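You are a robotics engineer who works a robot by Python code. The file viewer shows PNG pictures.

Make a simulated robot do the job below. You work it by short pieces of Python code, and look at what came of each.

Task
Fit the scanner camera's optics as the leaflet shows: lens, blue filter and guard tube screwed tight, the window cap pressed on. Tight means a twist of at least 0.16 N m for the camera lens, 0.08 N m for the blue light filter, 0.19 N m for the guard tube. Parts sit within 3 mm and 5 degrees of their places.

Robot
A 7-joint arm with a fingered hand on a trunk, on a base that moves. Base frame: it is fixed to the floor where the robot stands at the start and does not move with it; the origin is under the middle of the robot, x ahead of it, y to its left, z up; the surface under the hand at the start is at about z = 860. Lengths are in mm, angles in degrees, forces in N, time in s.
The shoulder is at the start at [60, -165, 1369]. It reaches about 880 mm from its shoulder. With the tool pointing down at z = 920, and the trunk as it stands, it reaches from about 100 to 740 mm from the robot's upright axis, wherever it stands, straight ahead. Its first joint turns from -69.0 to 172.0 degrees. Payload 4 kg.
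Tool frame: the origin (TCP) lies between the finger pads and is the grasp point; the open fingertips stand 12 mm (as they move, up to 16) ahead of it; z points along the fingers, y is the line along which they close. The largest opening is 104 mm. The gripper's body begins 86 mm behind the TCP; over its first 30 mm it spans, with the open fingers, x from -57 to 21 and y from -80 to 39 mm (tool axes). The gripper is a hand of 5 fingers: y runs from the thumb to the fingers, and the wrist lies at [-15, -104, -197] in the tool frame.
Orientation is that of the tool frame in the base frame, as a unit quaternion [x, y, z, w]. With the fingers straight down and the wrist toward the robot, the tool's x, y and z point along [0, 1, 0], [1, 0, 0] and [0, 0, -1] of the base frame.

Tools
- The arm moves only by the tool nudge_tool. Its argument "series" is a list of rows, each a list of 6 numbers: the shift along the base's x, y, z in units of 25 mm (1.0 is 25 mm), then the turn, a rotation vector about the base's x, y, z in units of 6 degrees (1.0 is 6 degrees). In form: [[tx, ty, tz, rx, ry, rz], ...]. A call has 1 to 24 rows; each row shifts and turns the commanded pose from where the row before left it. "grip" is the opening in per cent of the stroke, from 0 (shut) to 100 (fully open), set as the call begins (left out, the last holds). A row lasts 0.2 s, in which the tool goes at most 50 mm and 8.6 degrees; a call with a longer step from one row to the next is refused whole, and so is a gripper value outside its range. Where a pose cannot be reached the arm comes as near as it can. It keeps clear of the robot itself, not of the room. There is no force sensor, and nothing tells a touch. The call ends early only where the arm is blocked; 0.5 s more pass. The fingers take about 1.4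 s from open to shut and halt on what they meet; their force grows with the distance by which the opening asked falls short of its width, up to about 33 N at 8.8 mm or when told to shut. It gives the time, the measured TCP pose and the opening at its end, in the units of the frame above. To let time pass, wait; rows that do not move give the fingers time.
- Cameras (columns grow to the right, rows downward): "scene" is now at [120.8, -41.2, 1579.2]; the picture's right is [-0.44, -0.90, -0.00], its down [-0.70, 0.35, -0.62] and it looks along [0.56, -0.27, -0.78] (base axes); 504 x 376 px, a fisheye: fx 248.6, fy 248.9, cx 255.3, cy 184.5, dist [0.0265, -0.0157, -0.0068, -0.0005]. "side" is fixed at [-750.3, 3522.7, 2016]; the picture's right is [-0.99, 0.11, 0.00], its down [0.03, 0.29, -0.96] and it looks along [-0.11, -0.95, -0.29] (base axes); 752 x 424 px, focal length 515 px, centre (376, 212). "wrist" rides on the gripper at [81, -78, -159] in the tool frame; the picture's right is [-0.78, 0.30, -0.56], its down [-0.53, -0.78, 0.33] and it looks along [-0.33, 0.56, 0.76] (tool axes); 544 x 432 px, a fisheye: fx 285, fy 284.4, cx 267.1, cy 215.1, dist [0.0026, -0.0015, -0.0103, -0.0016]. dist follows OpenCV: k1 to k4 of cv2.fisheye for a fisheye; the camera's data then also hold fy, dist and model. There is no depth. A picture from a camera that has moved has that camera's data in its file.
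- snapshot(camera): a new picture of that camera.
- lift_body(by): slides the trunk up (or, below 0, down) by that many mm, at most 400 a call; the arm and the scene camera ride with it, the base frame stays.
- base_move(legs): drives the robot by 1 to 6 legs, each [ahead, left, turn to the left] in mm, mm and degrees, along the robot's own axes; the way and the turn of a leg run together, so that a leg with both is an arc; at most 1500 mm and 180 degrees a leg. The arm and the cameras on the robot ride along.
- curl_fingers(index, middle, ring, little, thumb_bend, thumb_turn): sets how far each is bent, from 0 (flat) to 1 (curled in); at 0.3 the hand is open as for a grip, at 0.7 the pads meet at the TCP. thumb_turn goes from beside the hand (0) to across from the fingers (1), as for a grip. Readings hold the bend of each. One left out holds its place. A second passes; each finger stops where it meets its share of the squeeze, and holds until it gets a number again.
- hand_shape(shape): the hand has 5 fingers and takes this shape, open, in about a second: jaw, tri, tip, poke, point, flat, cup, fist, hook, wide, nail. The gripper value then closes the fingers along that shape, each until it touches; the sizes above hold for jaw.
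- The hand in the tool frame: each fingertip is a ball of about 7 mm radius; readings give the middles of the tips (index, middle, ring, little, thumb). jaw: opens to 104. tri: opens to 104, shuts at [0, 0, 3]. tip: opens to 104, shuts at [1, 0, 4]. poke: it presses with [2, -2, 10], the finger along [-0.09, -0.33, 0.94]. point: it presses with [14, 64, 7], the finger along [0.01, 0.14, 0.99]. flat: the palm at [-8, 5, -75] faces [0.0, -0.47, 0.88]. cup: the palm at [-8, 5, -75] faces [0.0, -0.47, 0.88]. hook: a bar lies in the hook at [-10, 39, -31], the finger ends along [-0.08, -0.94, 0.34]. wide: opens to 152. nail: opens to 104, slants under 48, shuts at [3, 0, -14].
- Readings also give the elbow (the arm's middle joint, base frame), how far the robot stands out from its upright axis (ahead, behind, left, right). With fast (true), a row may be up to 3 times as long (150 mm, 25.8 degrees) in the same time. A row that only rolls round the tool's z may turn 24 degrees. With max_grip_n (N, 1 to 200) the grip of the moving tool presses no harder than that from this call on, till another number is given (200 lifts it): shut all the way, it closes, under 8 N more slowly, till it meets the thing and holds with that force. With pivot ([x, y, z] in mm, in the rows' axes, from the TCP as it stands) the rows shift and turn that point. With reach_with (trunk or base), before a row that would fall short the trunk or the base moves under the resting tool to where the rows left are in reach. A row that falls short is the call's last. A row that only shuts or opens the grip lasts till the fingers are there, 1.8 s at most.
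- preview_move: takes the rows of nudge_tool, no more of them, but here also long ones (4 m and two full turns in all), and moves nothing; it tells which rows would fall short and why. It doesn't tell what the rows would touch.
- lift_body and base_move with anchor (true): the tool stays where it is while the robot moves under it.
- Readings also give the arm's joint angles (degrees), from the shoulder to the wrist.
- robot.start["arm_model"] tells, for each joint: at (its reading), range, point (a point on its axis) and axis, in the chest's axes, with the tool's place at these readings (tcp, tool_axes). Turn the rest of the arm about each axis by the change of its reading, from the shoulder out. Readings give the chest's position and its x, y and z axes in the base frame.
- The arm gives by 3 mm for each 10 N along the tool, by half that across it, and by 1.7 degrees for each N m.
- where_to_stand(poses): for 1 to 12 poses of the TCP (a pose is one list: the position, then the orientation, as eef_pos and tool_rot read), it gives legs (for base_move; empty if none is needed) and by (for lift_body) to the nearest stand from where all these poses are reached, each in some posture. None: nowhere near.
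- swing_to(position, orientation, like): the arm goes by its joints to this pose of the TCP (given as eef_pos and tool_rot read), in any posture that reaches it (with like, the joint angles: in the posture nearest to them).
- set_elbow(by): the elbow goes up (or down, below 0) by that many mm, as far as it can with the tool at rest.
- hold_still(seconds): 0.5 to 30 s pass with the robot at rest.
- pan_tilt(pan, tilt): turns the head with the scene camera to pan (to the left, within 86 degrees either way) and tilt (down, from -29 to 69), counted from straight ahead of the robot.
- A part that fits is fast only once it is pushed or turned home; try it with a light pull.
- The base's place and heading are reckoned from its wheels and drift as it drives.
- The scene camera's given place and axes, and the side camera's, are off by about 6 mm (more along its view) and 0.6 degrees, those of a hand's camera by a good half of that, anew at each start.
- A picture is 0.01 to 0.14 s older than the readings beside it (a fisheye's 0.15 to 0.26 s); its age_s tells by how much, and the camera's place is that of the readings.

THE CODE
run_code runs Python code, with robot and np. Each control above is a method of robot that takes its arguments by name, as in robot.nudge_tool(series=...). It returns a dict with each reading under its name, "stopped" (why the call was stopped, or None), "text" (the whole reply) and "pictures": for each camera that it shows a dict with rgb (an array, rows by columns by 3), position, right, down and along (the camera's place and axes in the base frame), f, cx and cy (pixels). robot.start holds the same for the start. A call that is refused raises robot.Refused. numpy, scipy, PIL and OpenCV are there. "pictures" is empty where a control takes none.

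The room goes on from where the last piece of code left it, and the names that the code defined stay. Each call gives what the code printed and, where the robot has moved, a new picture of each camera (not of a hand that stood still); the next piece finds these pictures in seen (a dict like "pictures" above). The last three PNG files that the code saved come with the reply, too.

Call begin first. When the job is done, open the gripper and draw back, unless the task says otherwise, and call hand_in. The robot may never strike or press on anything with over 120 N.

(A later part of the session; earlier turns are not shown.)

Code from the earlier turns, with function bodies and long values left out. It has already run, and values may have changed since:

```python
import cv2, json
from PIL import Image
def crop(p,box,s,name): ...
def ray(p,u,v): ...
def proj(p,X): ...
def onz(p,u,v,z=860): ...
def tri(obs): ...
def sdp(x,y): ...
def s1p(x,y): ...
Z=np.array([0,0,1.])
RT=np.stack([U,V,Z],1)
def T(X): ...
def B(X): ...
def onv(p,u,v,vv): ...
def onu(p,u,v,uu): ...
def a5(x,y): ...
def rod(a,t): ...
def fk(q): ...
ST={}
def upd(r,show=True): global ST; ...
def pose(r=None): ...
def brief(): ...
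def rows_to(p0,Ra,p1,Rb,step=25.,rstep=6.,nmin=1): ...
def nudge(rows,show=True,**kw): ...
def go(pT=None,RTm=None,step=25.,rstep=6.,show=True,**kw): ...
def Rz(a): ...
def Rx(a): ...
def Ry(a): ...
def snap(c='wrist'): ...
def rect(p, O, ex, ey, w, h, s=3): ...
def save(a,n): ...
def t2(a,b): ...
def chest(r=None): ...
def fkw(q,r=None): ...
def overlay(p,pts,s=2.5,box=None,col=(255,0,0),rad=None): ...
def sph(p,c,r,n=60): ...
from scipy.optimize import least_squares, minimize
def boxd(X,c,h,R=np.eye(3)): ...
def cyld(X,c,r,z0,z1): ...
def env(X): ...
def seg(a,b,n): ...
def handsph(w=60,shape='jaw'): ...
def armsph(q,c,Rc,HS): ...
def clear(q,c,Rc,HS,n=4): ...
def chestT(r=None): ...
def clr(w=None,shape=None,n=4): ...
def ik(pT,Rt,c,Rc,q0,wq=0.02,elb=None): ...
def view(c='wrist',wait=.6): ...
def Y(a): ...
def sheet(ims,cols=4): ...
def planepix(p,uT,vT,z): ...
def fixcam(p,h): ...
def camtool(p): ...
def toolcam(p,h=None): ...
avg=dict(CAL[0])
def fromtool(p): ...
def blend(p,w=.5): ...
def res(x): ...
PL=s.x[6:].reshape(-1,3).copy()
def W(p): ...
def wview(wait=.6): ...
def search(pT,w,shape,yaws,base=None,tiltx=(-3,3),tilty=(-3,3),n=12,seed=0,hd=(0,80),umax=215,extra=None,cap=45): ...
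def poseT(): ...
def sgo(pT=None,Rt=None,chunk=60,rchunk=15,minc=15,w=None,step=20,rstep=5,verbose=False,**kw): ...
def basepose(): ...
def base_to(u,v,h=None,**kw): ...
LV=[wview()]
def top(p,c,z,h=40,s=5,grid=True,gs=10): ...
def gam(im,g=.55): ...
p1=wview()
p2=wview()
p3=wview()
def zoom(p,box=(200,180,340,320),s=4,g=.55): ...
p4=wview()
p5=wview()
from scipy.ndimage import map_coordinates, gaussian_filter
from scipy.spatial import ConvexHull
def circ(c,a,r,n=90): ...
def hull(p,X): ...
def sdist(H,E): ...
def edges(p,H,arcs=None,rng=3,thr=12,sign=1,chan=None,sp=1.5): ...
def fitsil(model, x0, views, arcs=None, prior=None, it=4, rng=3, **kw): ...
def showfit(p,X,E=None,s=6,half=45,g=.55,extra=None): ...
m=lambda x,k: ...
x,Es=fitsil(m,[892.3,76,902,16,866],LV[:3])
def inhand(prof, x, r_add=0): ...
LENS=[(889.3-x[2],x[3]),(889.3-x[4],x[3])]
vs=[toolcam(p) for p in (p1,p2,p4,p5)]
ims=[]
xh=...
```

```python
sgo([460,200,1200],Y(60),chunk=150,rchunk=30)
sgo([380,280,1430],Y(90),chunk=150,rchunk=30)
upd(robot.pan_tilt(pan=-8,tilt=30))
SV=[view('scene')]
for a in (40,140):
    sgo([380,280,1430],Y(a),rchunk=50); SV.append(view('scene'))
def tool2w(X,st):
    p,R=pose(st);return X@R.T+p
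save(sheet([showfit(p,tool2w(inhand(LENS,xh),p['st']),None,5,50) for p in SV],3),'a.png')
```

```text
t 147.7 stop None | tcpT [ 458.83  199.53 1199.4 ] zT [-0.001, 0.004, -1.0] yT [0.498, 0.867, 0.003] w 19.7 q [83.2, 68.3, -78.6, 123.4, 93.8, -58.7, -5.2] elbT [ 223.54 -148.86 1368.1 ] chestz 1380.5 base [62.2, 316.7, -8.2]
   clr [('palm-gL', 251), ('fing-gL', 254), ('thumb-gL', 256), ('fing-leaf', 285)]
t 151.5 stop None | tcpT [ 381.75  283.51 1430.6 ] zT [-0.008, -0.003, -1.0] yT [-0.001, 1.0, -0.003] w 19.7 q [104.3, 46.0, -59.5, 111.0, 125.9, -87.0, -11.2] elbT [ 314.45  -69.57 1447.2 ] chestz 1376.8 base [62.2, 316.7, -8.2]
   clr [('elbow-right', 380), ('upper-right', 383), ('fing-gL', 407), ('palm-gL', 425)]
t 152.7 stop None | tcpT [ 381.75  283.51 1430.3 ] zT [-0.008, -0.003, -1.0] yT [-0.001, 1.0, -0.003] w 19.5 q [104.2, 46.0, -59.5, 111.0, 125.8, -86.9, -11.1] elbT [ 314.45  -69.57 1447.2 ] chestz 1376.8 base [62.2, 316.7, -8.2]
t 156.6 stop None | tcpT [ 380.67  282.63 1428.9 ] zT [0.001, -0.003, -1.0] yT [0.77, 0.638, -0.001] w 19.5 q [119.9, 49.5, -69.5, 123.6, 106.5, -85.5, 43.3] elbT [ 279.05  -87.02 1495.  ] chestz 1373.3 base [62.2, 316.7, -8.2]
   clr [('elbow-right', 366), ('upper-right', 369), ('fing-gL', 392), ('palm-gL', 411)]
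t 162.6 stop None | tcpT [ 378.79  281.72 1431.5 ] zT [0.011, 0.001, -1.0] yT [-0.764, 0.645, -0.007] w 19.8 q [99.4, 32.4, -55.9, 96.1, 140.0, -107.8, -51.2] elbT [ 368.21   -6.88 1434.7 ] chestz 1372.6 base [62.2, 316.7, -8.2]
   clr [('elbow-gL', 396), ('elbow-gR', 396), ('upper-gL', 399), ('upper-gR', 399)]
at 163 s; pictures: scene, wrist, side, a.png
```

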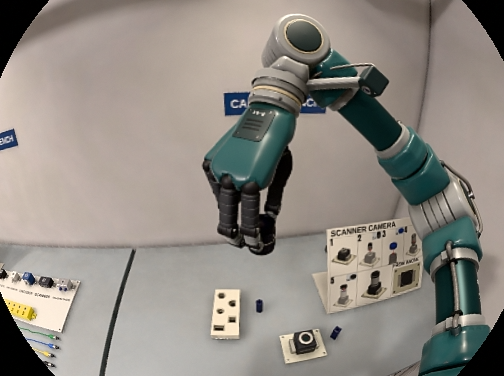

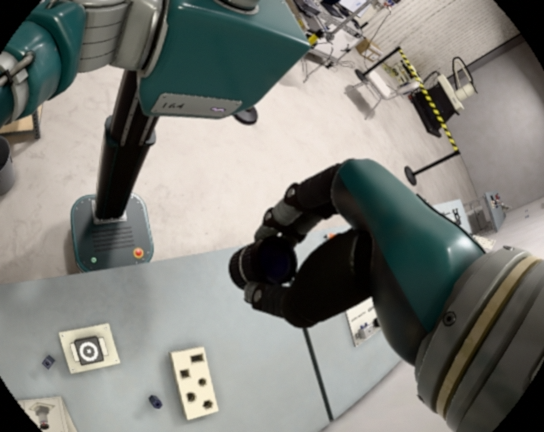

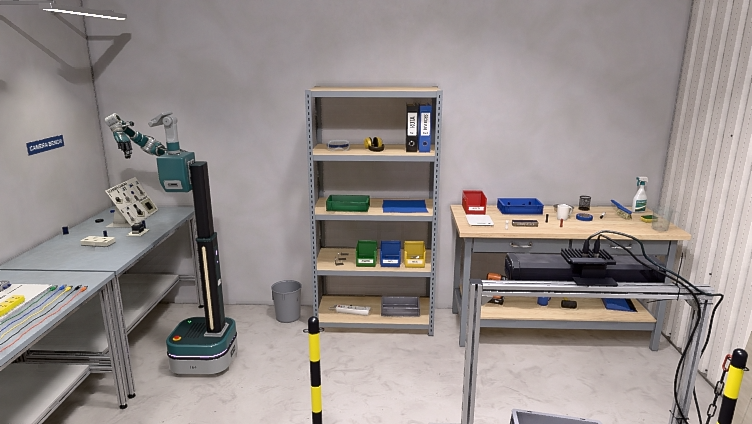

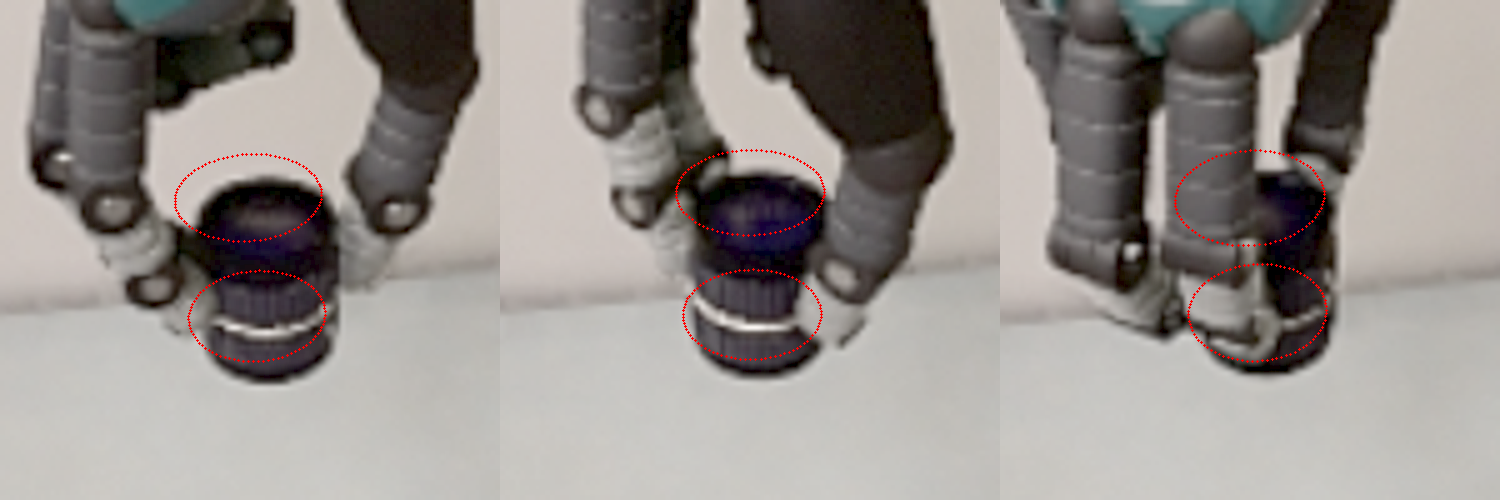

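```python
def m(x,k):
    c=np.array([x[6+2*k],x[7+2*k]])
    return B(np.vstack([circ([*c,x[0]],Z,x[1]),circ([*c,x[2]],Z,x[3]),circ([*c,x[4]],Z,x[5])]))
x,Es=fitsil(m,[902,16,888,16.8,866,16.5]+[892.2,76.8]*3,LV[:3],prior=[1.5,2,3,2,1.5,2]+[1,1]*3)
LENS=[(889.3-x[0],x[1]),(889.3-x[2],x[3]),(889.3-x[4],x[5])];print(LENS)
ims=[showfit(p,m(x,k),E,4,45) for k,(p,E) in enumerate(zip(LV,Es))]
p6=wview()
for v in [toolcam(p) for p in (p4,p5,p6)]:
    xh,E=fitsil(lambda x,k:inhand(LENS,x),[0,-2,0,0,0],[v],arcs=[[(135,215),(-70,40),(60,110)]],prior=[5,5,10,10,2])
    ims.append(showfit(v,inhand(LENS,xh),E[0],4,45))
save(sheet(ims,3),'b.png')
ims=[]
for p,arcs in zip(SV,([(225,315),(40,150)],[(180,300),(50,110)],[(250,380),(60,90)])):
    def mm(x,k): return tool2w(inhand(LENS,[xh[0],xh[1],xh[2],xh[3],xh[4]]),p['st'])+x[0]*p['right']+x[1]*p['down']
    x2,E=fitsil(mm,[3,5],[p],arcs=[arcs]); ims.append(showfit(p,mm(x2,0),E[0],7,35))
save(sheet(ims,3),'a.png')
```

```text
fit [903.06  16.2  887.76  16.92 866.2   16.96 892.53  76.39 891.7   77.48 892.61  76.  ] n [73, 99, 96] med|r| 0.11
[(np.float64(-13.7573301761621), np.float64(16.19671614527821)), (np.float64(1.5430556807439189), np.float64(16.922391156496495)), (np.float64(23.102694162804596), np.float64(16.957071143114792))]
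fit [ 2.27 -2.1   0.3  -1.08 -0.53] n [81] med|r| 0.17
fit [ 2.46 -2.31 -0.06 -0.71 -0.9 ] n [85] med|r| 0.21
fit [ 2.97 -2.86 -0.19 -0.03 -1.08] n [64] med|r| 0.11
fit [2.55 5.68] n [49] med|r| 0.2
fit [2.7  4.82] n [42] med|r| 0.39
fit [1.5  4.38] n [36] med|r| 0.2
at 164 s; pictures: scene, wrist, side, b.png, a.png
```

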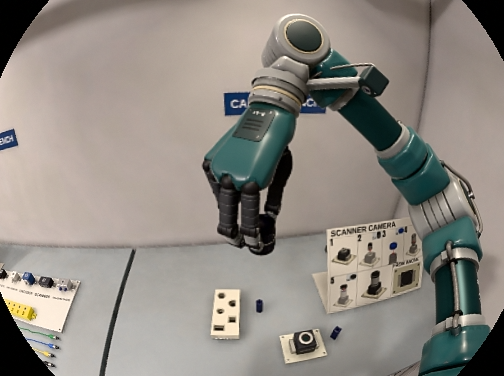

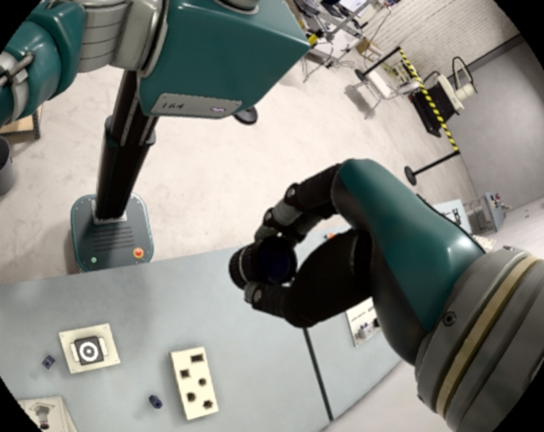

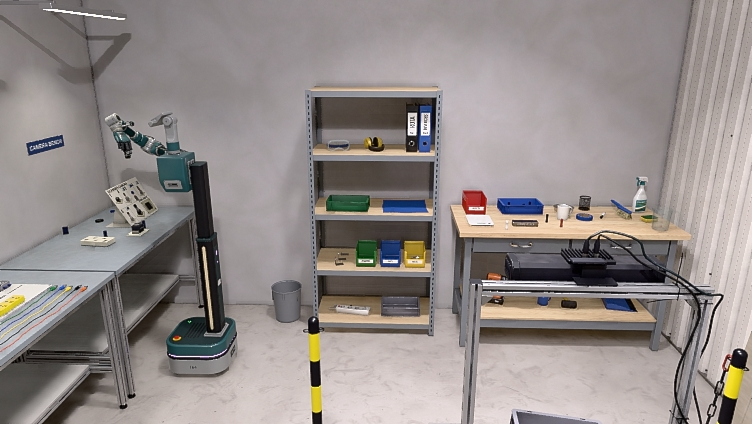

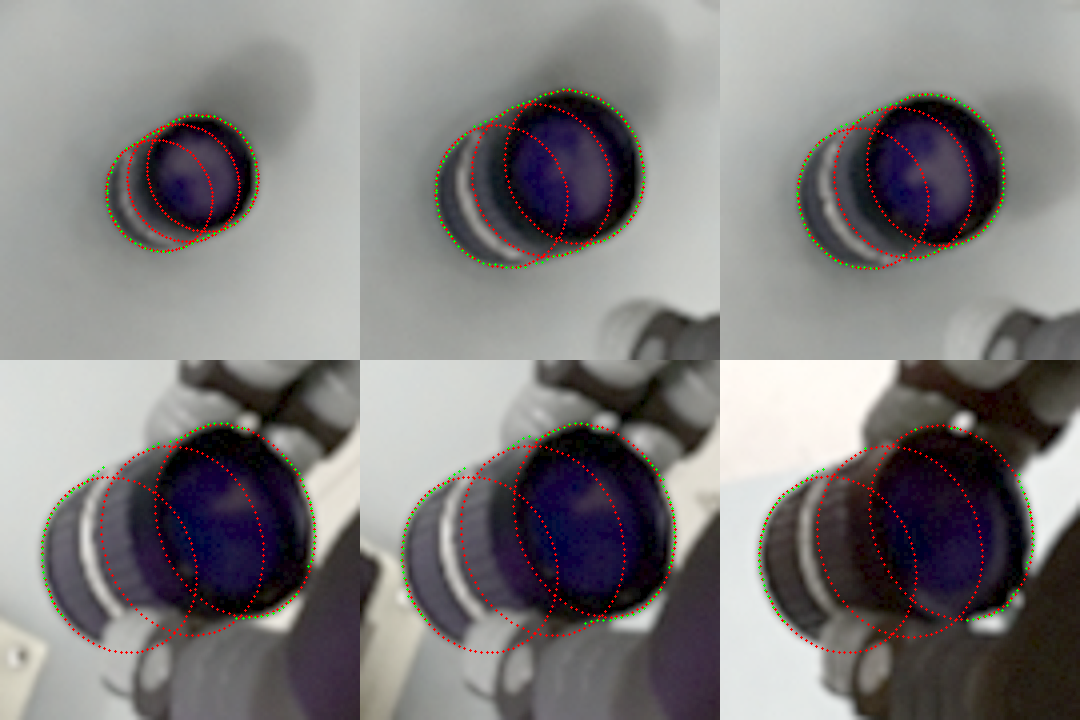

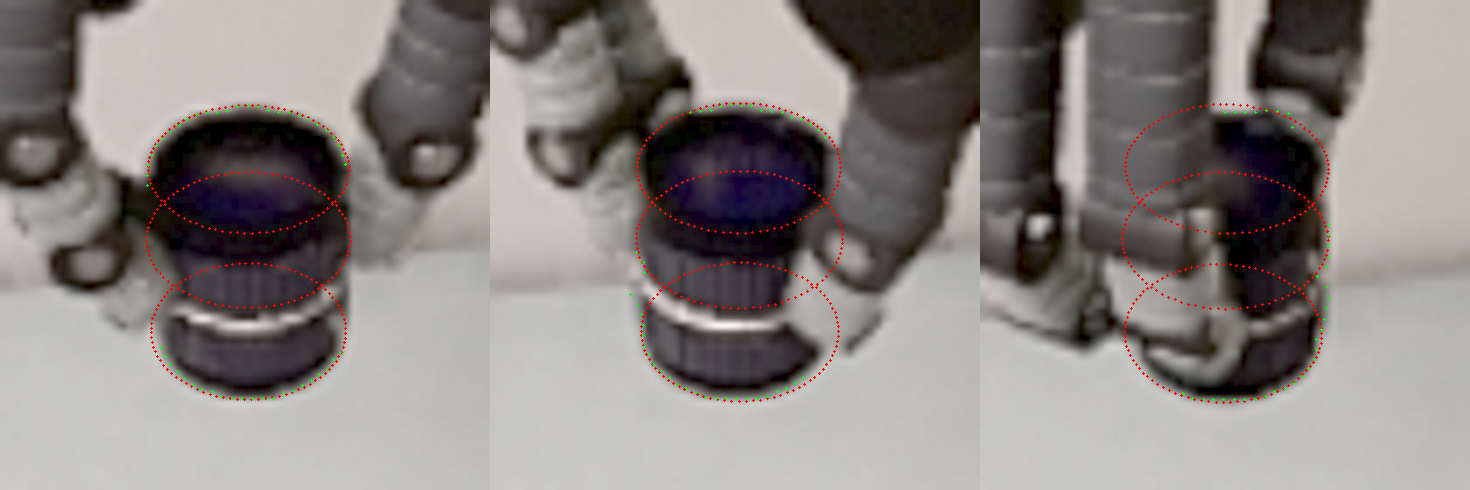

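```python
TC=toolcam(avg); TCp=TC['position']; TCR=np.stack([TC['right'],TC['down'],TC['along']],1)
def toolof(p):
    Rc=np.stack([p['right'],p['down'],p['along']],1); R=Rc@TCR.T; return T(p['position']-R@TCp),RT.T@R
PLc=PL[4].copy()
hw,hd_=56.5,41.4
PLrel=np.array([[hd_,hw,-56.6],[hd_,-hw,-56.6],[-hd_,hw,-56.6],[-hd_,-hw,-56.6]])
MOUNT=np.array([461.6,129.2,926.5]);MYAW=0.
def findplate(p,srch=7,show=False):
    g=rect(p,[MOUNT[0]+70,MOUNT[1]+85,MOUNT[2]-56.6],[0,-1,0],[-1,0,0],170,140,5).astype(float).mean(2)
    g1=gaussian_filter(g,3.5);g2=gaussian_filter(g,11);D=(g1-g2)/(g2+20)
    pts=[]
    for j,s in enumerate(PLrel@Rz(MYAW).T):
        x,y=int((85-s[1])*5),int((70-s[0])*5);h=int(srch*5)
        w=D[y-h:y+h+1,x-h:x+h+1].copy()
        # keep only blob-like minima
        gg=gaussian_filter(g,5);gxx=np.gradient(np.gradient(gg,axis=1),axis=1);gyy=np.gradient(np.gradient(gg,axis=0),axis=0);gxy=np.gradient(np.gradient(gg,axis=0),axis=1)
        lam=((gxx+gyy)/2-np.sqrt(((gxx-gyy)/2)**2+gxy**2))[y-h:y+h+1,x-h:x+h+1]
        iy,ix=np.unravel_index(lam.argmax(),lam.shape);sc=lam.max()
        X=np.array([MOUNT[0]+70-(y-h+iy+.5)/5,MOUNT[1]+85-(x-h+ix+.5)/5,MOUNT[2]-56.6])
        if sc>.12 and g2[y-h+iy,x-h+ix]>60: pts.append((j,X,sc))
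    if len(pts)>=3:
        d=np.array([X-MOUNT-(PLrel@Rz(MYAW).T)[j] for j,X,_ in pts]);md=np.median(d,0)
        pts=[q for q,e in zip(pts,d) if np.linalg.norm(e-md)<2]
    if len(pts)<2: print('plate not found',pts); return None
    uv=[proj(p,B(X)) for _,X,_ in pts]
    def f(x): return np.r_[np.concatenate([proj(p,B(x[:3]+Rz(x[3])@PLrel[j]))-u for (j,_,_),u in zip(pts,uv)])/.25,(x[2]-MOUNT[2])/.7,(x[3]-MYAW)/.4]
    s=least_squares(f,np.r_[MOUNT,MYAW]);tp,tR=toolof(p)
    print('  mount',s.x,'n',[(q[0],round(q[2],2)) for q in pts],'res',np.abs(s.fun[:-2]).max().round(1),'in tool',tR.T@(s.x[:3]-tp))
    return s.x
sgo([460,200,1200],Y(140),chunk=150,rchunk=30)
sgo([462,129,1020],Y(150),chunk=100)
upd(robot.pan_tilt(pan=-28,tilt=60),False)
pa=wview();findplate(pa)
sgo([462,129,985],Y(150));pb=wview();findplate(pb)
save(sheet([top(p,MOUNT,926.5,40,6) for p in (pa,pb)]+[top(p,MOUNT,870,80,3) for p in (pa,pb)],2),'a.png')
```

```text
t 167.9 stop None | tcpT [ 460.42  200.39 1199.8 ] zT [-0.003, 0.001, -1.0] yT [-0.767, 0.641, 0.003] w 19.6 q [75.4, 45.4, -65.2, 95.7, 119.0, -103.5, -82.8] elbT [ 321.96  -68.98 1316.4 ] chestz 1372.6 base [62.2, 316.7, -8.2]
   clr [('wrist-gL', 226), ('fore-gL', 234), ('thumb-gL', 240), ('flange-gL', 241)]
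t 170.7 stop None | tcpT [ 462.77  127.36 1019.4 ] zT [0.001, 0.003, -1.0] yT [-0.865, 0.501, 0.001] w 19.6 q [61.2, 48.6, -73.1, 86.0, 105.5, -98.6, -113.1] elbT [ 289.48  -78.08 1262.4 ] chestz 1370.7 base [62.2, 316.7, -8.2]
   clr [('thumb-pegC', 128), ('wrist-gL', 130), ('fing-pegC', 134), ('fore-gL', 135)]
  mount [460.54 130.92 925.77  -0.2 ] n [(0, np.float64(1.01)), (1, np.float64(0.66)), (2, np.float64(0.36)), (3, np.float64(1.43))] res 2.4 in tool [-0.99  1.94 93.85]
t 173.6 stop None | tcpT [460.37 129.11 986.7 ] zT [-0.002, -0.004, -1.0] yT [-0.871, 0.492, -0.0] w 19.9 q [58.6, 46.9, -74.0, 83.2, 102.9, -96.6, -115.7] elbT [ 288.83  -73.32 1250.1 ] chestz 1370.7 base [62.2, 316.7, -8.2]
   clr [('thumb-pegC', 105), ('fing-pegC', 114), ('wrist-gL', 116), ('fore-gL', 120)]
  mount [460.58 130.6  926.17   0.1 ] n [(0, np.float64(1.08)), (1, np.float64(0.69)), (3, np.float64(1.36))] res 0.8 in tool [-1.65  0.52 60.56]
at 174 s; pictures: scene, wrist, side, a.png
```

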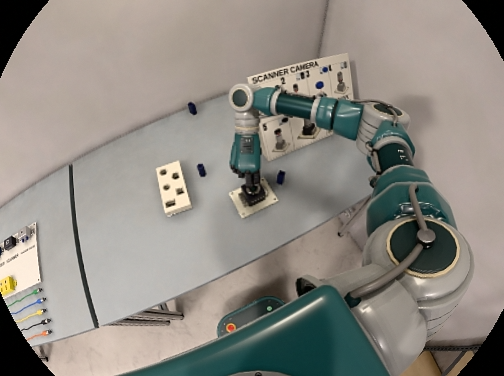

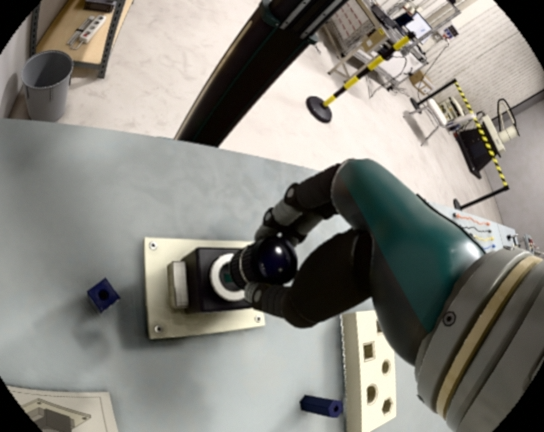

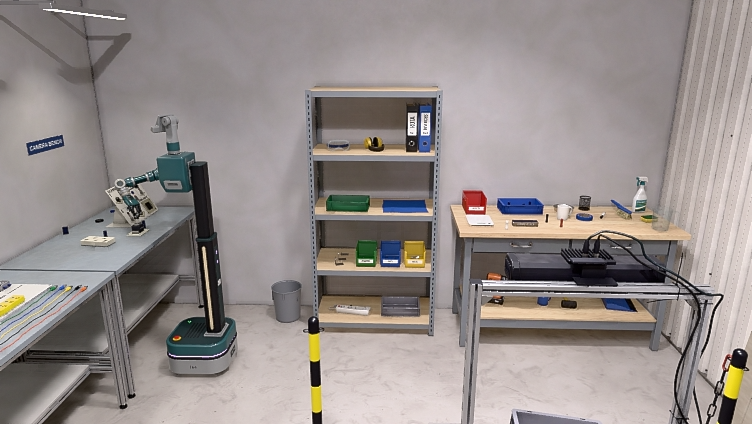

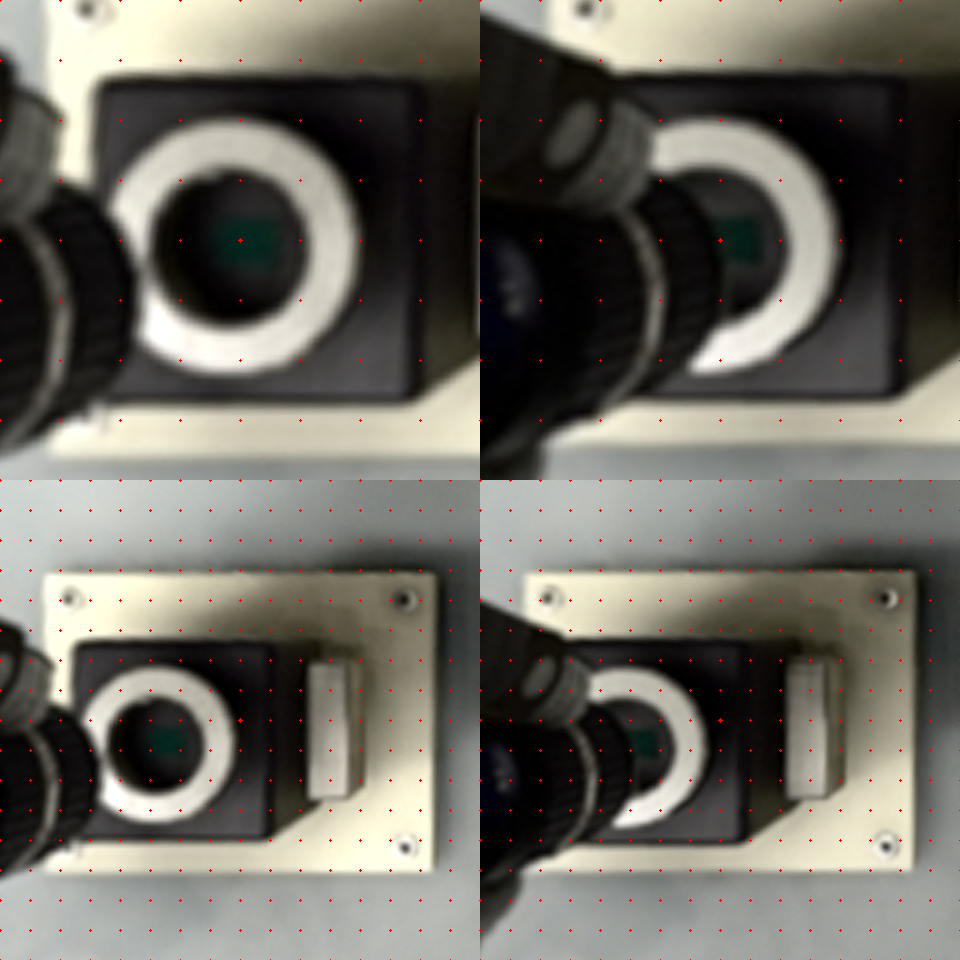

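```python
MOUNT=np.array([460.6,130.7,926.4])
def shift(dT,rT=(0,0,0),n=1,show=False,**kw):
    return nudge([list(B(dT)/25/n)+list(B(rT)/6/n)]*n,show=show,**kw)
def align(axis_xy,zt,ref=None,it=3,tol=.5):
    # bring the mount (plus ref offset) to tool coords (x,y,zt)
    for i in range(it):
        p=wview();m=findplate(p);tp,tR=toolof(p)
        if m is None: return p
        d=m[:3]+(0 if ref is None else ref)-(tp+tR@np.array([*axis_xy,zt]))
        tilt=np.degrees(np.cross(tR[:,2],[0,0,-1.]))
        print('  need',d,'tilt',tilt)
        if np.linalg.norm(d[:2])<tol and abs(d[2])<1.2 or i==it-1: return p
        shift(d,tilt if np.linalg.norm(tilt)>.4 else (0,0,0),n=max(1,int(np.linalg.norm(d)/6)+1))
p=align((2.0,-1.9),35,it=4)
xh,E=fitsil(lambda x,k:inhand(LENS,x),[2,-2,0,0,0],[toolcam(p)],arcs=[[(135,215),(-70,40),(60,110)]],prior=[5,5,3,3,1])
save(sheet([zoom(p,(190,190,330,330),5),top(p,MOUNT,926.4,35,10)],2),'a.png')
```

```text
mount [460.64 130.55 926.48   0.  ] n [(0, np.float64(1.14)), (1, np.float64(0.75)), (3, np.float64(1.47))] res 0.5 in tool [-1.6   0.51 60.35]
  need [ -0.38   4.2  -25.36] tilt [ 0.27 -0.13  0.  ]
  mount [461.52 131.15 926.4   -0.07] n [(0, np.float64(1.2)), (1, np.float64(0.71)), (3, np.float64(1.73))] res 0.9 in tool [ 3.1  -1.74 35.46]
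  need [-0.69 -0.88 -0.45] tilt [ 0.19 -0.14  0.  ]
  mount [460.48 131.47 925.96   0.02] n [(0, np.float64(1.39)), (1, np.float64(0.81)), (3, np.float64(1.74))] res 0.6 in tool [ 2.71 -2.89 34.11]
  need [ 0.52 -1.1   0.9 ] tilt [ 0.36 -0.17  0.  ]
  mount [461.15 130.99 925.81   0.09] n [(0, np.float64(1.3)), (1, np.float64(0.65)), (3, np.float64(1.72))] res 0.7 in tool [ 1.78 -1.21 34.55]
  need [-0.49  0.53  0.44] tilt [ 0.27 -0.18  0.  ]
fit [ 1.92 -2.66  0.41 -1.02 -0.48] n [58] med|r| 0.15
at 179 s; pictures: scene, wrist, side, a.png
```

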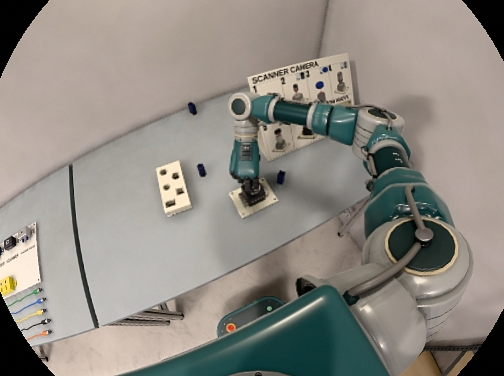

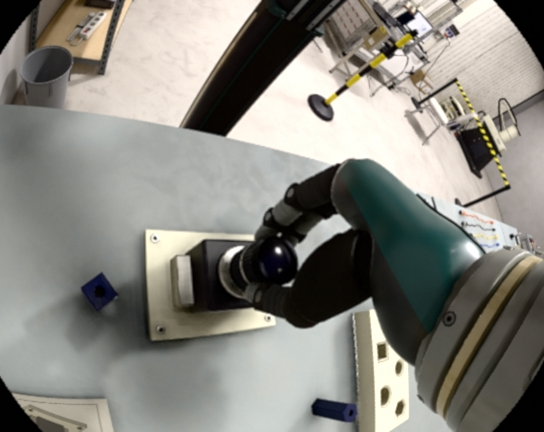

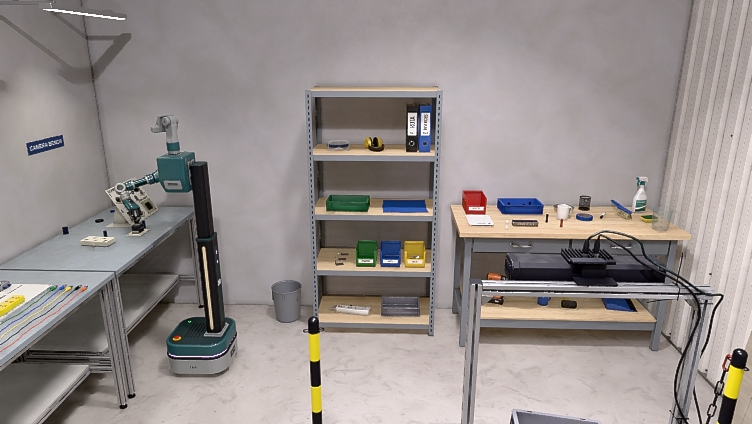

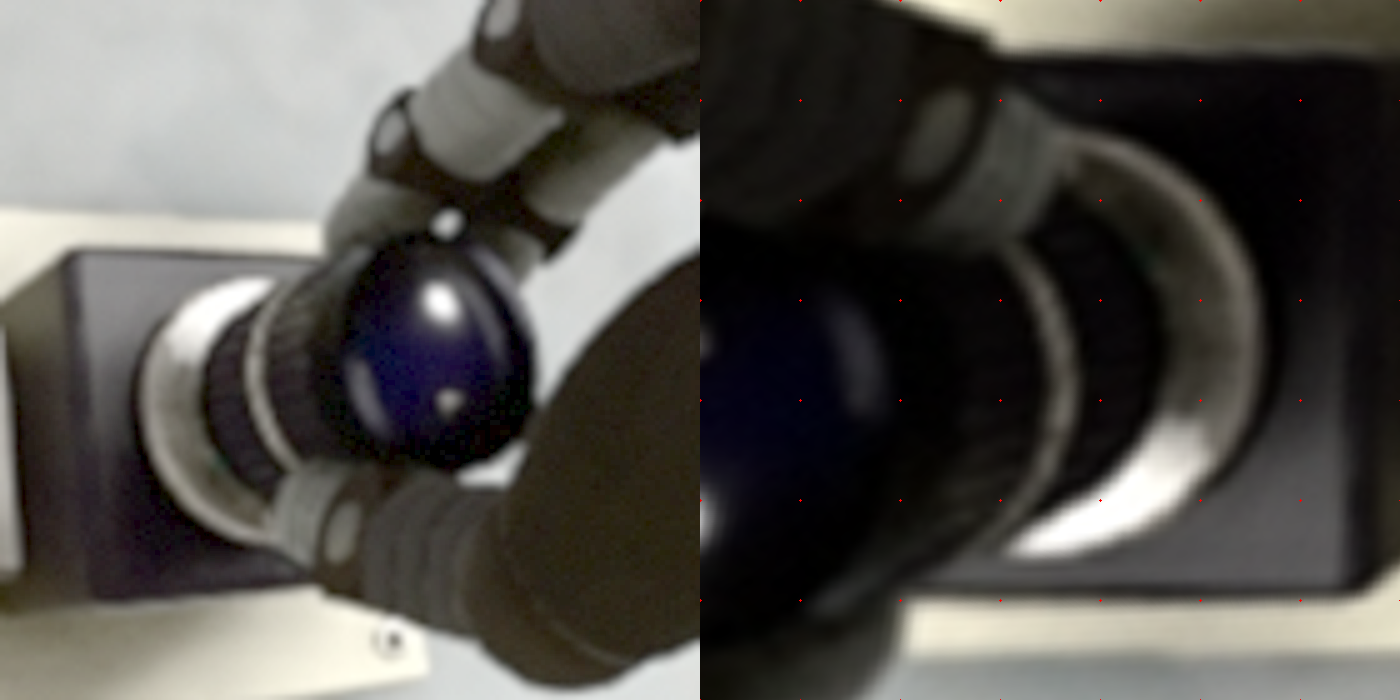

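```python
import io,contextlib
def quiet(f,*a,**k):
    with contextlib.redirect_stdout(io.StringIO()): return f(*a,**k)
def lensstate(p):
    m=quiet(findplate,p);tp,tR=toolof(p)
    mt=tR.T@(m[:3]-tp) if m is not None else np.full(3,np.nan)
    x,E=quiet(fitsil,lambda x,k:inhand(LENS,x),[2,-2.3,0,0,-.5],[toolcam(p)],arcs=[[(135,215),(-70,40),(60,110)]],prior=[5,5,3,3,.3])
    print('mount in tool',mt,'lens',x,'tcp',poseT()[0],'w',ST['gripper_width'],'tips',np.array(ST['fingertips'])[[0,1,4]].ravel())
    return mt,x,tR
ims=[]
mt,x,tR=lensstate(p)
for i in range(6):
    d=tR@np.r_[(mt[:2]-[2.0,-2.3])*.5,0]; d[2]=-(3 if i==0 else 1.5)
    shift(d);p=wview(.5);mt,x,tR=lensstate(p);ims.append(zoom(p,(200,215,310,315),4.5))
save(sheet(ims,3),'a.png')
```

```text
mount in tool [ 1.78 -1.21 34.55] lens [ 1.94 -2.7   0.4  -1.05 -0.53] tcp [461.29 132.9  960.8 ] w 19.5 tips [  8.7  15.6   3.1  -8.3  14.9   4.5   0.6 -23.9   2.9]
mount in tool [ 1.28 -1.9  31.59] lens [ 2.07 -2.71  0.37 -0.67 -0.52] tcp [460.16 133.02 958.1 ] w 19.5 tips [  8.7  15.6   3.1  -8.3  14.9   4.5   0.5 -24.    3.8]
mount in tool [ 1.83 -2.23 29.69] lens [ 2.16 -2.49 -1.33 -0.52 -0.5 ] tcp [459.43 133.11 956.3 ] w 19.6 tips [  8.7  15.6   3.1  -8.5  16.4   4.2   0.7 -22.9   2.9]
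mount in tool [ 1.75 -2.23 29.57] lens [ 1.99 -2.42 -0.96 -0.76 -0.51] tcp [459.33 133.09 956.1 ] w 19.6 tips [  8.7  15.6   3.1  -8.5  16.4   4.2   0.7 -22.9   2.9]
mount in tool [ 1.79 -2.18 29.17] lens [ 1.9  -2.36 -0.8  -1.05 -0.52] tcp [459.33 133.09 956.  ] w 19.6 tips [  8.7  15.6   3.1  -8.5  16.4   4.2   0.7 -22.9   2.9]
mount in tool [ 1.72 -2.26 28.9 ] lens [ 1.77 -2.13 -0.48 -1.12 -0.53] tcp [459.63 132.53 954.9 ] w 19.9 tips [  8.7  15.6   3.1  -8.5  16.4   4.2   0.7 -22.9   2.9]
mount in tool [ 1.86 -2.23 28.69] lens [ 1.71 -1.99 -0.3  -1.18 -0.53] tcp [459.61 132.63 954.8 ] w 20.0 tips [  8.7  15.6   3.1  -8.5  16.4   4.2   0.7 -22.9   2.9]
at 185 s; pictures: scene, wrist, side, a.png
```

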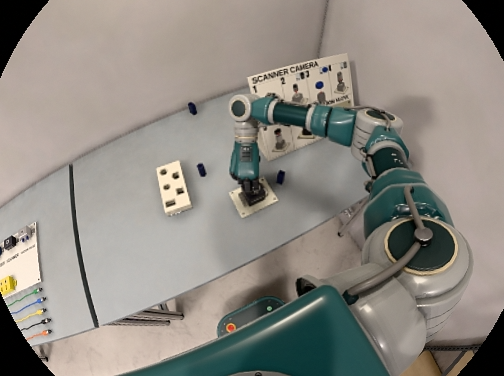

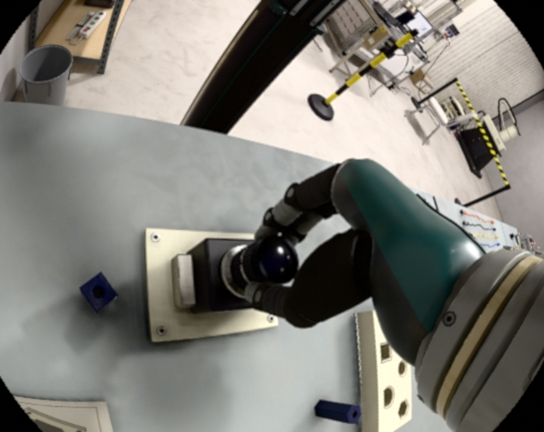

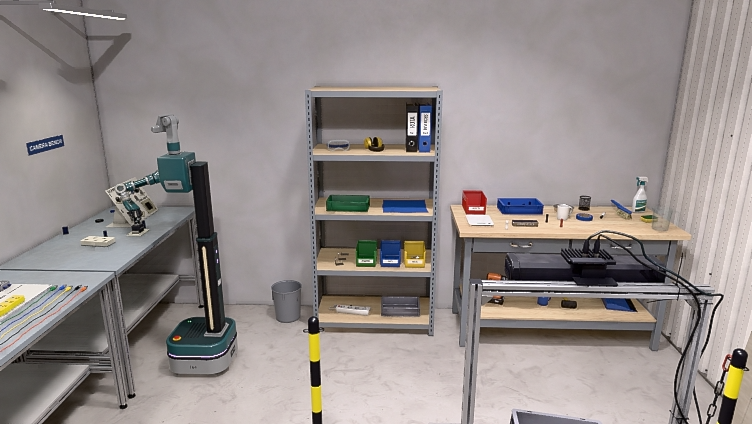

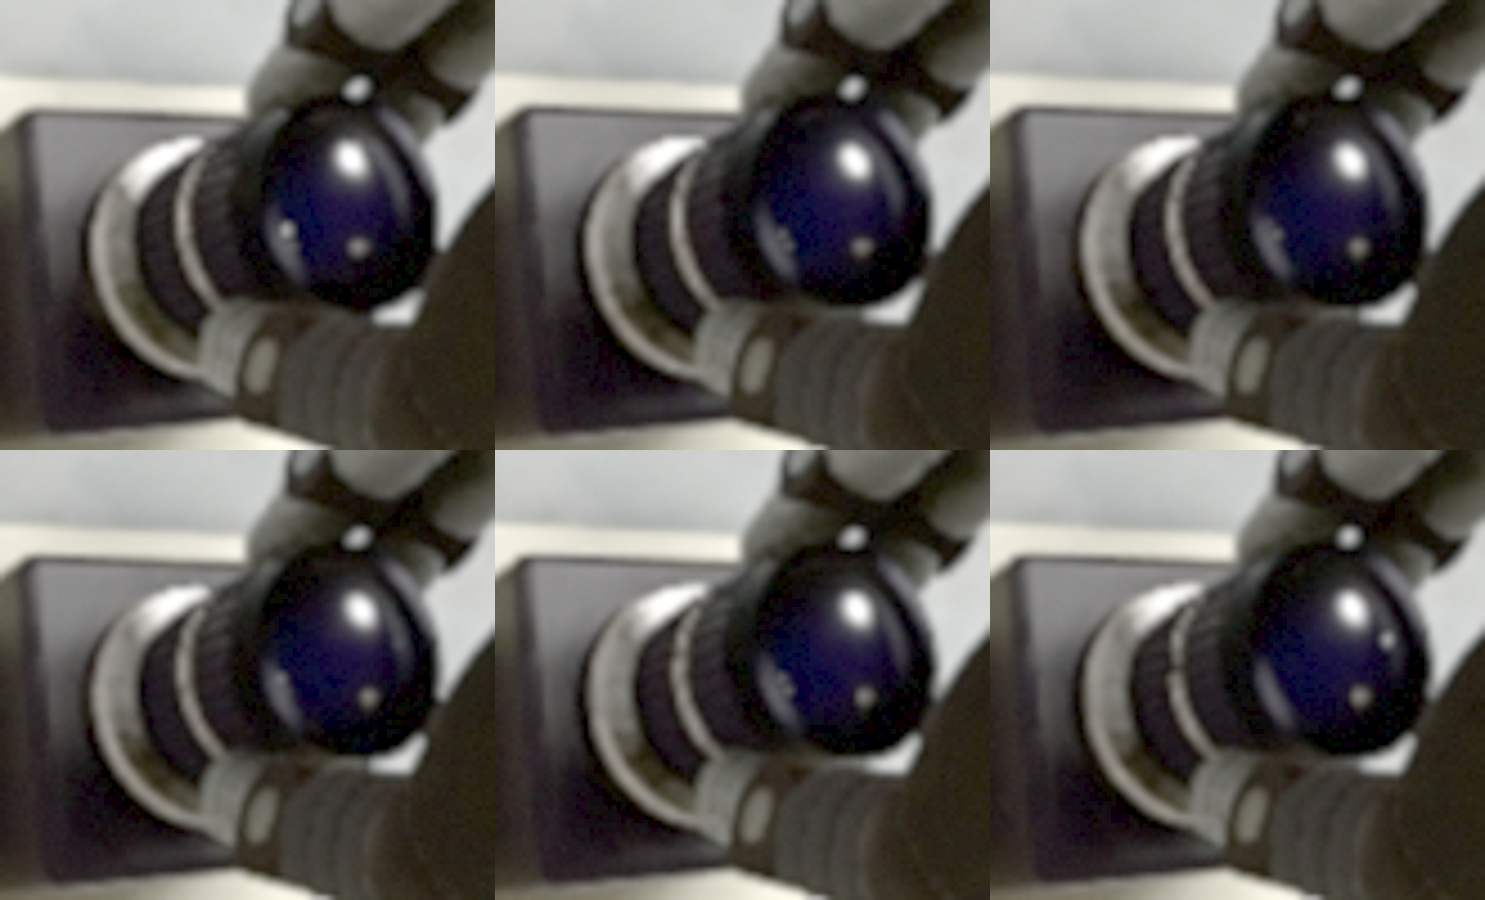

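```python
def yaw():
    R=poseT()[1]; return np.degrees(np.arctan2(R[1,1],R[0,1]))
def turn(deg,axis_xy,dz=0,per=6,dxy=(0,0),**kw):
    n=max(1,int(np.ceil(abs(deg)/per)));R=pose()[1]
    piv=R@np.array([axis_xy[0],axis_xy[1],0])
    return shift([dxy[0],dxy[1],dz],[0,0,deg],n=n,pivot=[float(v) for v in piv],**kw)
shift([0,0,2.5]);p=wview(.5);mt,x,tR=lensstate(p)
ims=[]
for i in range(3):
    turn(-30,(1.8,-2.2));p=wview(.5);print(round(yaw()),ST['stopped'],end=' ');mt,x,tR=lensstate(p);ims.append(zoom(p,(200,215,310,315),4.5))
save(sheet(ims,3),'a.png');print(ST['text'])
```

```text
mount in tool [ 2.04 -2.42 29.12] lens [ 2.07 -2.36 -0.8  -0.7  -0.49] tcp [459.58 132.83 955.2 ] w 19.4 tips [  9.9  16.2   3.9  -8.5  16.4   4.2   0.5 -23.5   2.7]
120 None mount in tool [ 2.53 -2.4  29.1 ] lens [ 2.43 -2.22 -1.15 -0.   -0.49] tcp [461.37 134.94 955.4 ] w 19.6 tips [  9.9  16.2   3.9  -8.3  15.    4.5   0.5 -23.5   2.7]
90 None mount in tool [ 2.21 -2.63 28.45] lens [ 2.27 -2.37 -0.96  0.19 -0.48] tcp [462.95 133.26 953.9 ] w 19.6 tips [  9.9  16.2   3.9  -8.3  15.    4.5   0.5 -23.5   2.7]
60 None mount in tool [ 2.21 -2.91 28.38] lens [ 2.54 -2.08  6.02 -0.29 -0.49] tcp [465.27 130.79 955.8 ] w 19.8 tips [  9.9  16.2   3.9  -8.3  15.    4.5   0.5 -23.5   2.7]
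time: 191.4
eef_pos: [480.0, 56.4, 955.8]
tool_rot: [0.33, 0.944, 0.0, -0.003]
gripper_width: 19.8
shape: tri
bend: [0.63, 0.63, 1.0, 1.0, 0.58, 1.0]
fingertips: [[9.9, 16.2, 3.9], [-8.3, 15.0, 4.5], [-24.7, -4.3, -65.2], [-36.7, -5.9, -69.4], [0.5, -23.5, 2.7]]
joint angles: [42.9, 66.6, -71.3, 105.2, 85.4, -37.5, -32.2]
elbow: [163.2, -168.6, 1267.1]
trunk travel left (down, up): [-867.0, 43.0]
robot x, y, heading: [62.2, 316.7, -8.2]
stands out: [516.0, 240.0, 240.0, 546.0]
chest position: [62.2, 313.2, 1373.2]
chest axes: [[0.9895, -0.1448, -0.0007], [0.1448, 0.9895, 0.0034], [0.0002, -0.0035, 1.0]]
head pan, tilt: [-28.1, 60.0]
at 191 s; pictures: scene, wrist, side, a.png
```

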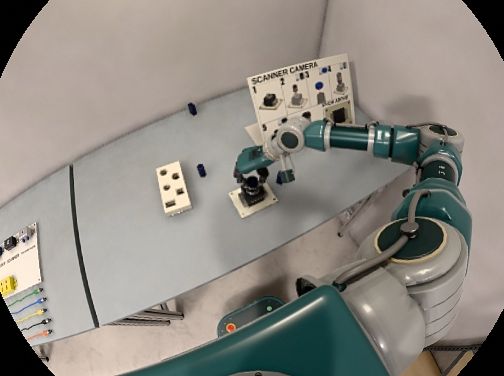

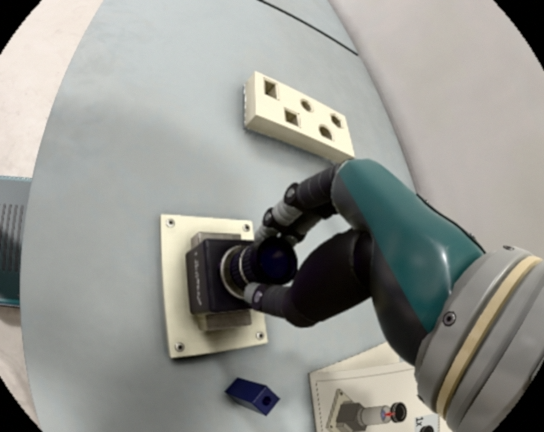

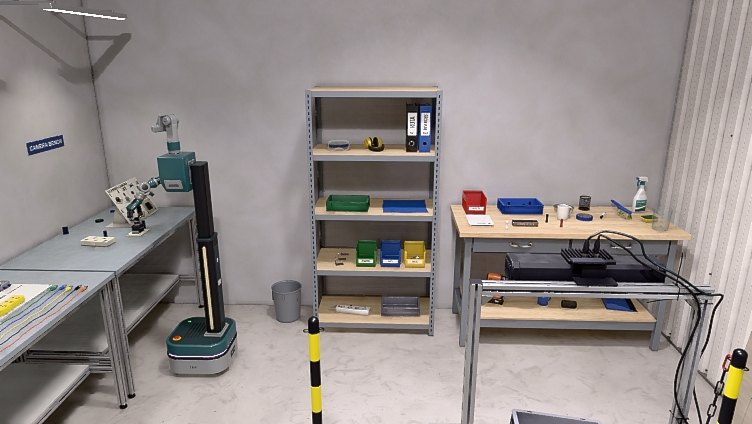

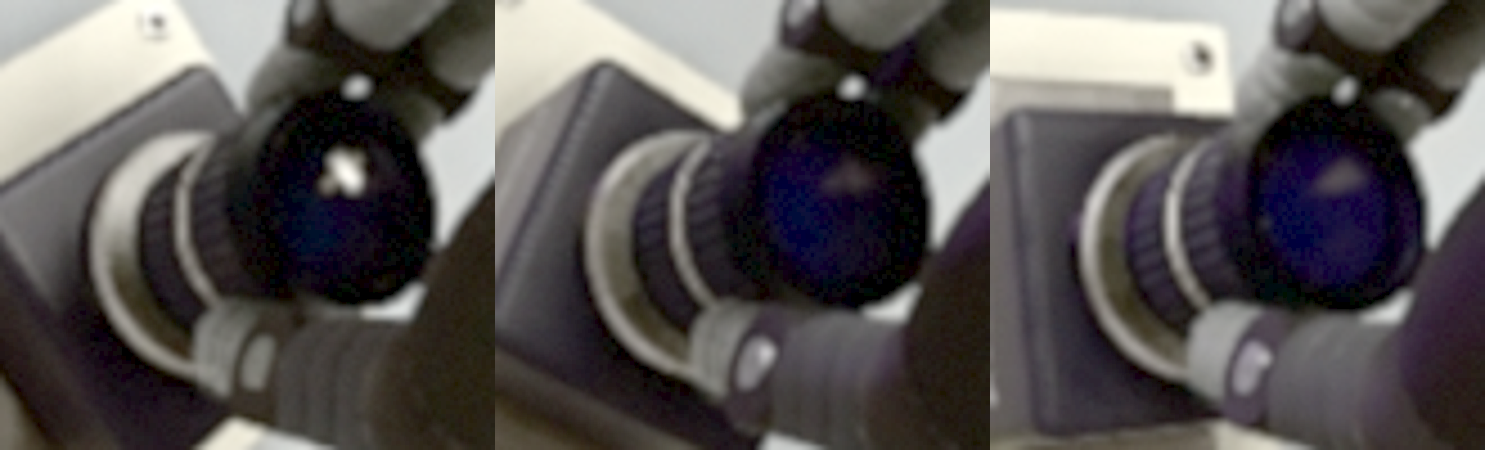

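```python
LP=[p]
for i in range(3):
    turn(-30,(2.2,-2.5));p=wview(.5);LP.append(p);print(round(yaw()),ST['stopped'],end=' ');mt,x,tR=lensstate(p)
ims=[showfit(toolcam(q),inhand(LENS,[2.2,-2.4,0,-.5,-.5]),None,6,42) for q in [p5]+LP]
save(sheet(ims,3),'a.png');print(ST['joint angles'])
```

```text
30 None mount in tool [ 1.62 -2.87 28.43] lens [ 2.02 -2.06  2.59  2.14 -0.47] tcp [465.28 130.09 954.9 ] w 19.5 tips [  7.8  15.3   4.   -9.3  15.    3.6   0.9 -23.6   2.5]
0 None mount in tool [ 1.13 -3.22 28.49] lens [ 1.43 -2.53  0.07  2.18 -0.53] tcp [464.33 128.42 955.  ] w 19.1 tips [  7.8  15.3   4.   -9.3  15.    3.6  -0.3 -23.6   3.6]
-30 None mount in tool [ 0.85 -2.97 28.54] lens [ 0.79 -2.66 -0.13 -1.52 -0.51] tcp [463.71 127.21 955.1 ] w 19.0 tips [  7.8  15.3   4.   -9.1  16.2   4.6  -0.3 -23.6   3.6]
[22.7, 50.7, -53.7, 120.5, 9.9, -87.6, 87.5]
at 197 s; pictures: scene, wrist, side, a.png
```

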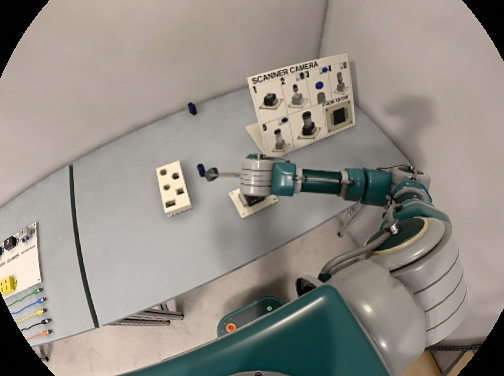

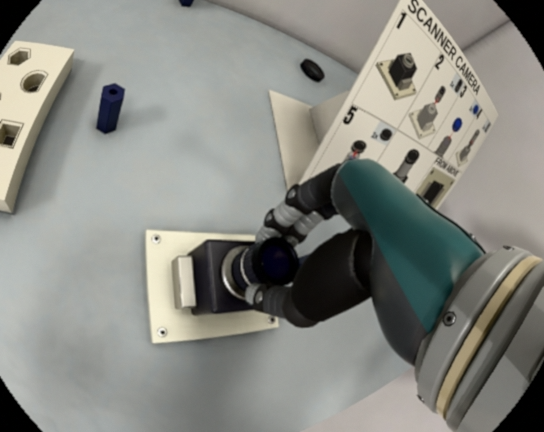

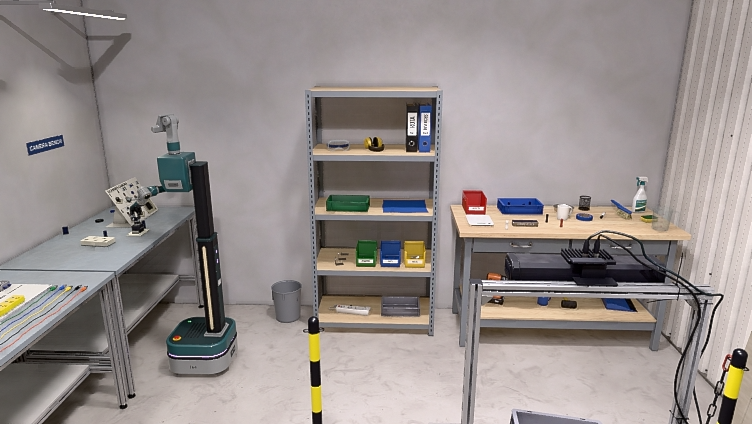

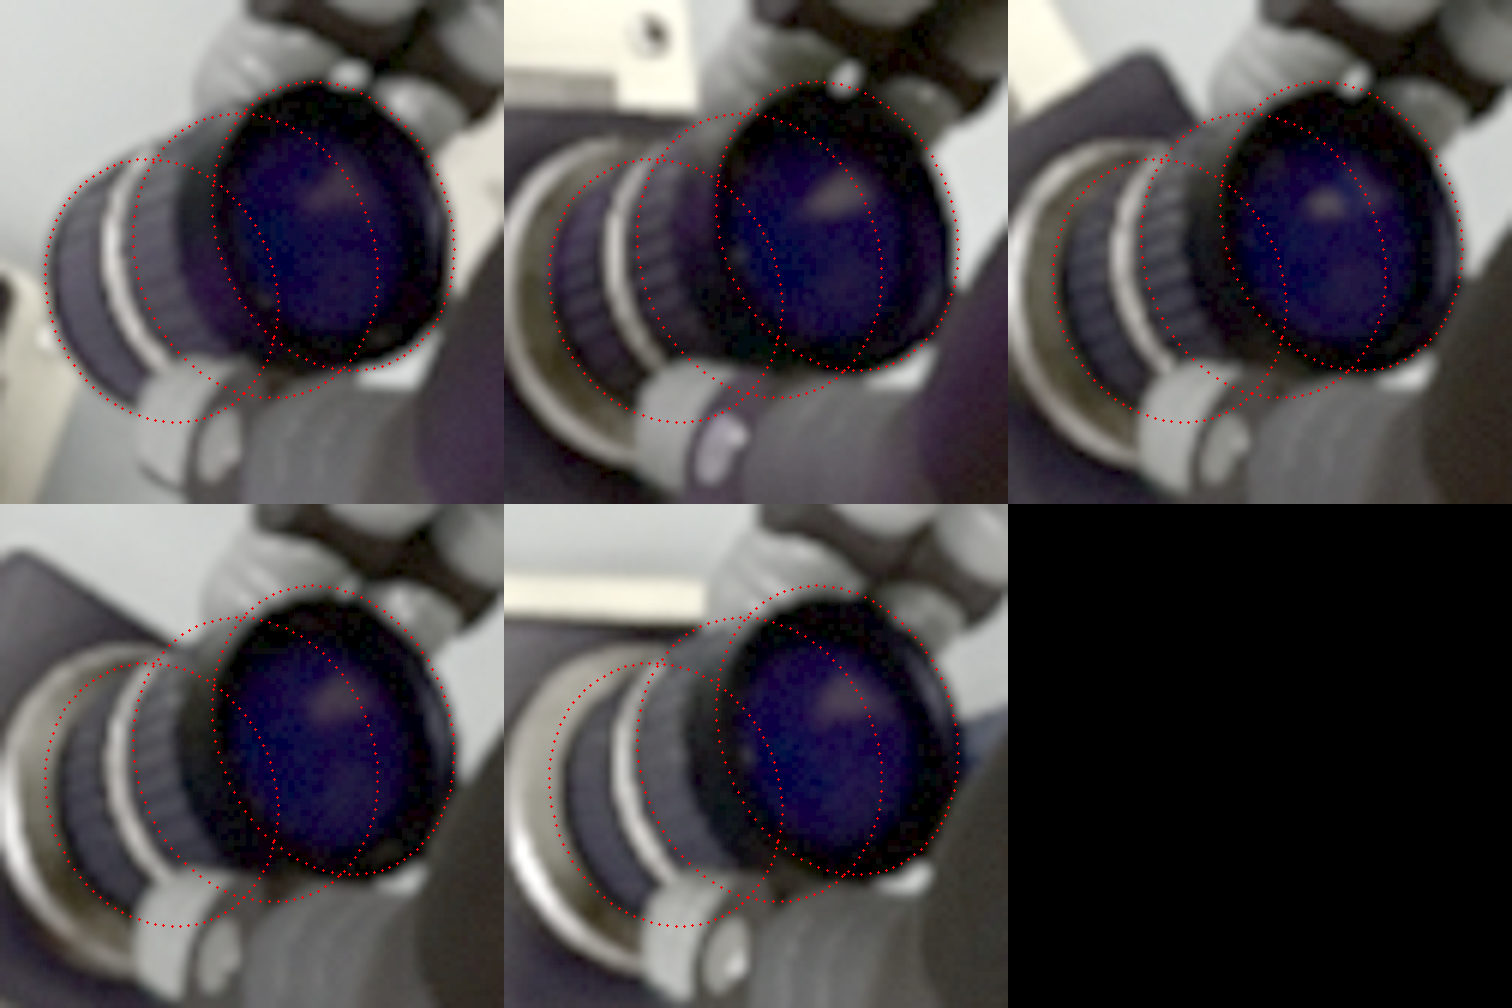

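```python
ims=[]
for dz in (1.5,1.5,1.5,1.5):
    shift([0,0,dz]);p=wview(.5);mt,x,tR=lensstate(p);ims.append(showfit(toolcam(p),inhand(LENS,[2.2,-2.4,0,-.5,-.5]),None,4.5,42))
save(sheet(ims,4),'a.png')
```

```text
mount in tool [ 1.98 -2.57 28.44] lens [ 1.79 -2.2  -0.3  -0.92 -0.58] tcp [461.57 126.66 955.  ] w 19.0 tips [ 10.3  15.7   3.5  -7.6  16.5   2.8  -0.5 -22.8   3.4]
mount in tool [ 1.99 -2.42 28.51] lens [ 2.   -2.3  -0.43 -0.8  -0.55] tcp [461.47 126.65 955.3 ] w 19.2 tips [ 10.3  15.7   3.5  -7.6  16.5   2.8   0.6 -23.    2.2]
mount in tool [ 2.19 -2.42 28.87] lens [ 2.28 -2.21 -0.47 -0.71 -0.52] tcp [461.3  126.42 955.4 ] w 19.3 tips [ 10.3  15.7   3.5  -7.6  16.5   2.8   0.6 -23.    2.2]
mount in tool [ 2.24 -2.36 29.22] lens [ 2.46 -2.5  -0.47 -0.47 -0.53] tcp [463.21 126.52 956.1 ] w 19.3 tips [ 10.3  15.7   3.5  -7.6  16.5   2.8   0.8 -24.1   4. ]
at 201 s; pictures: scene, wrist, side, a.png
```

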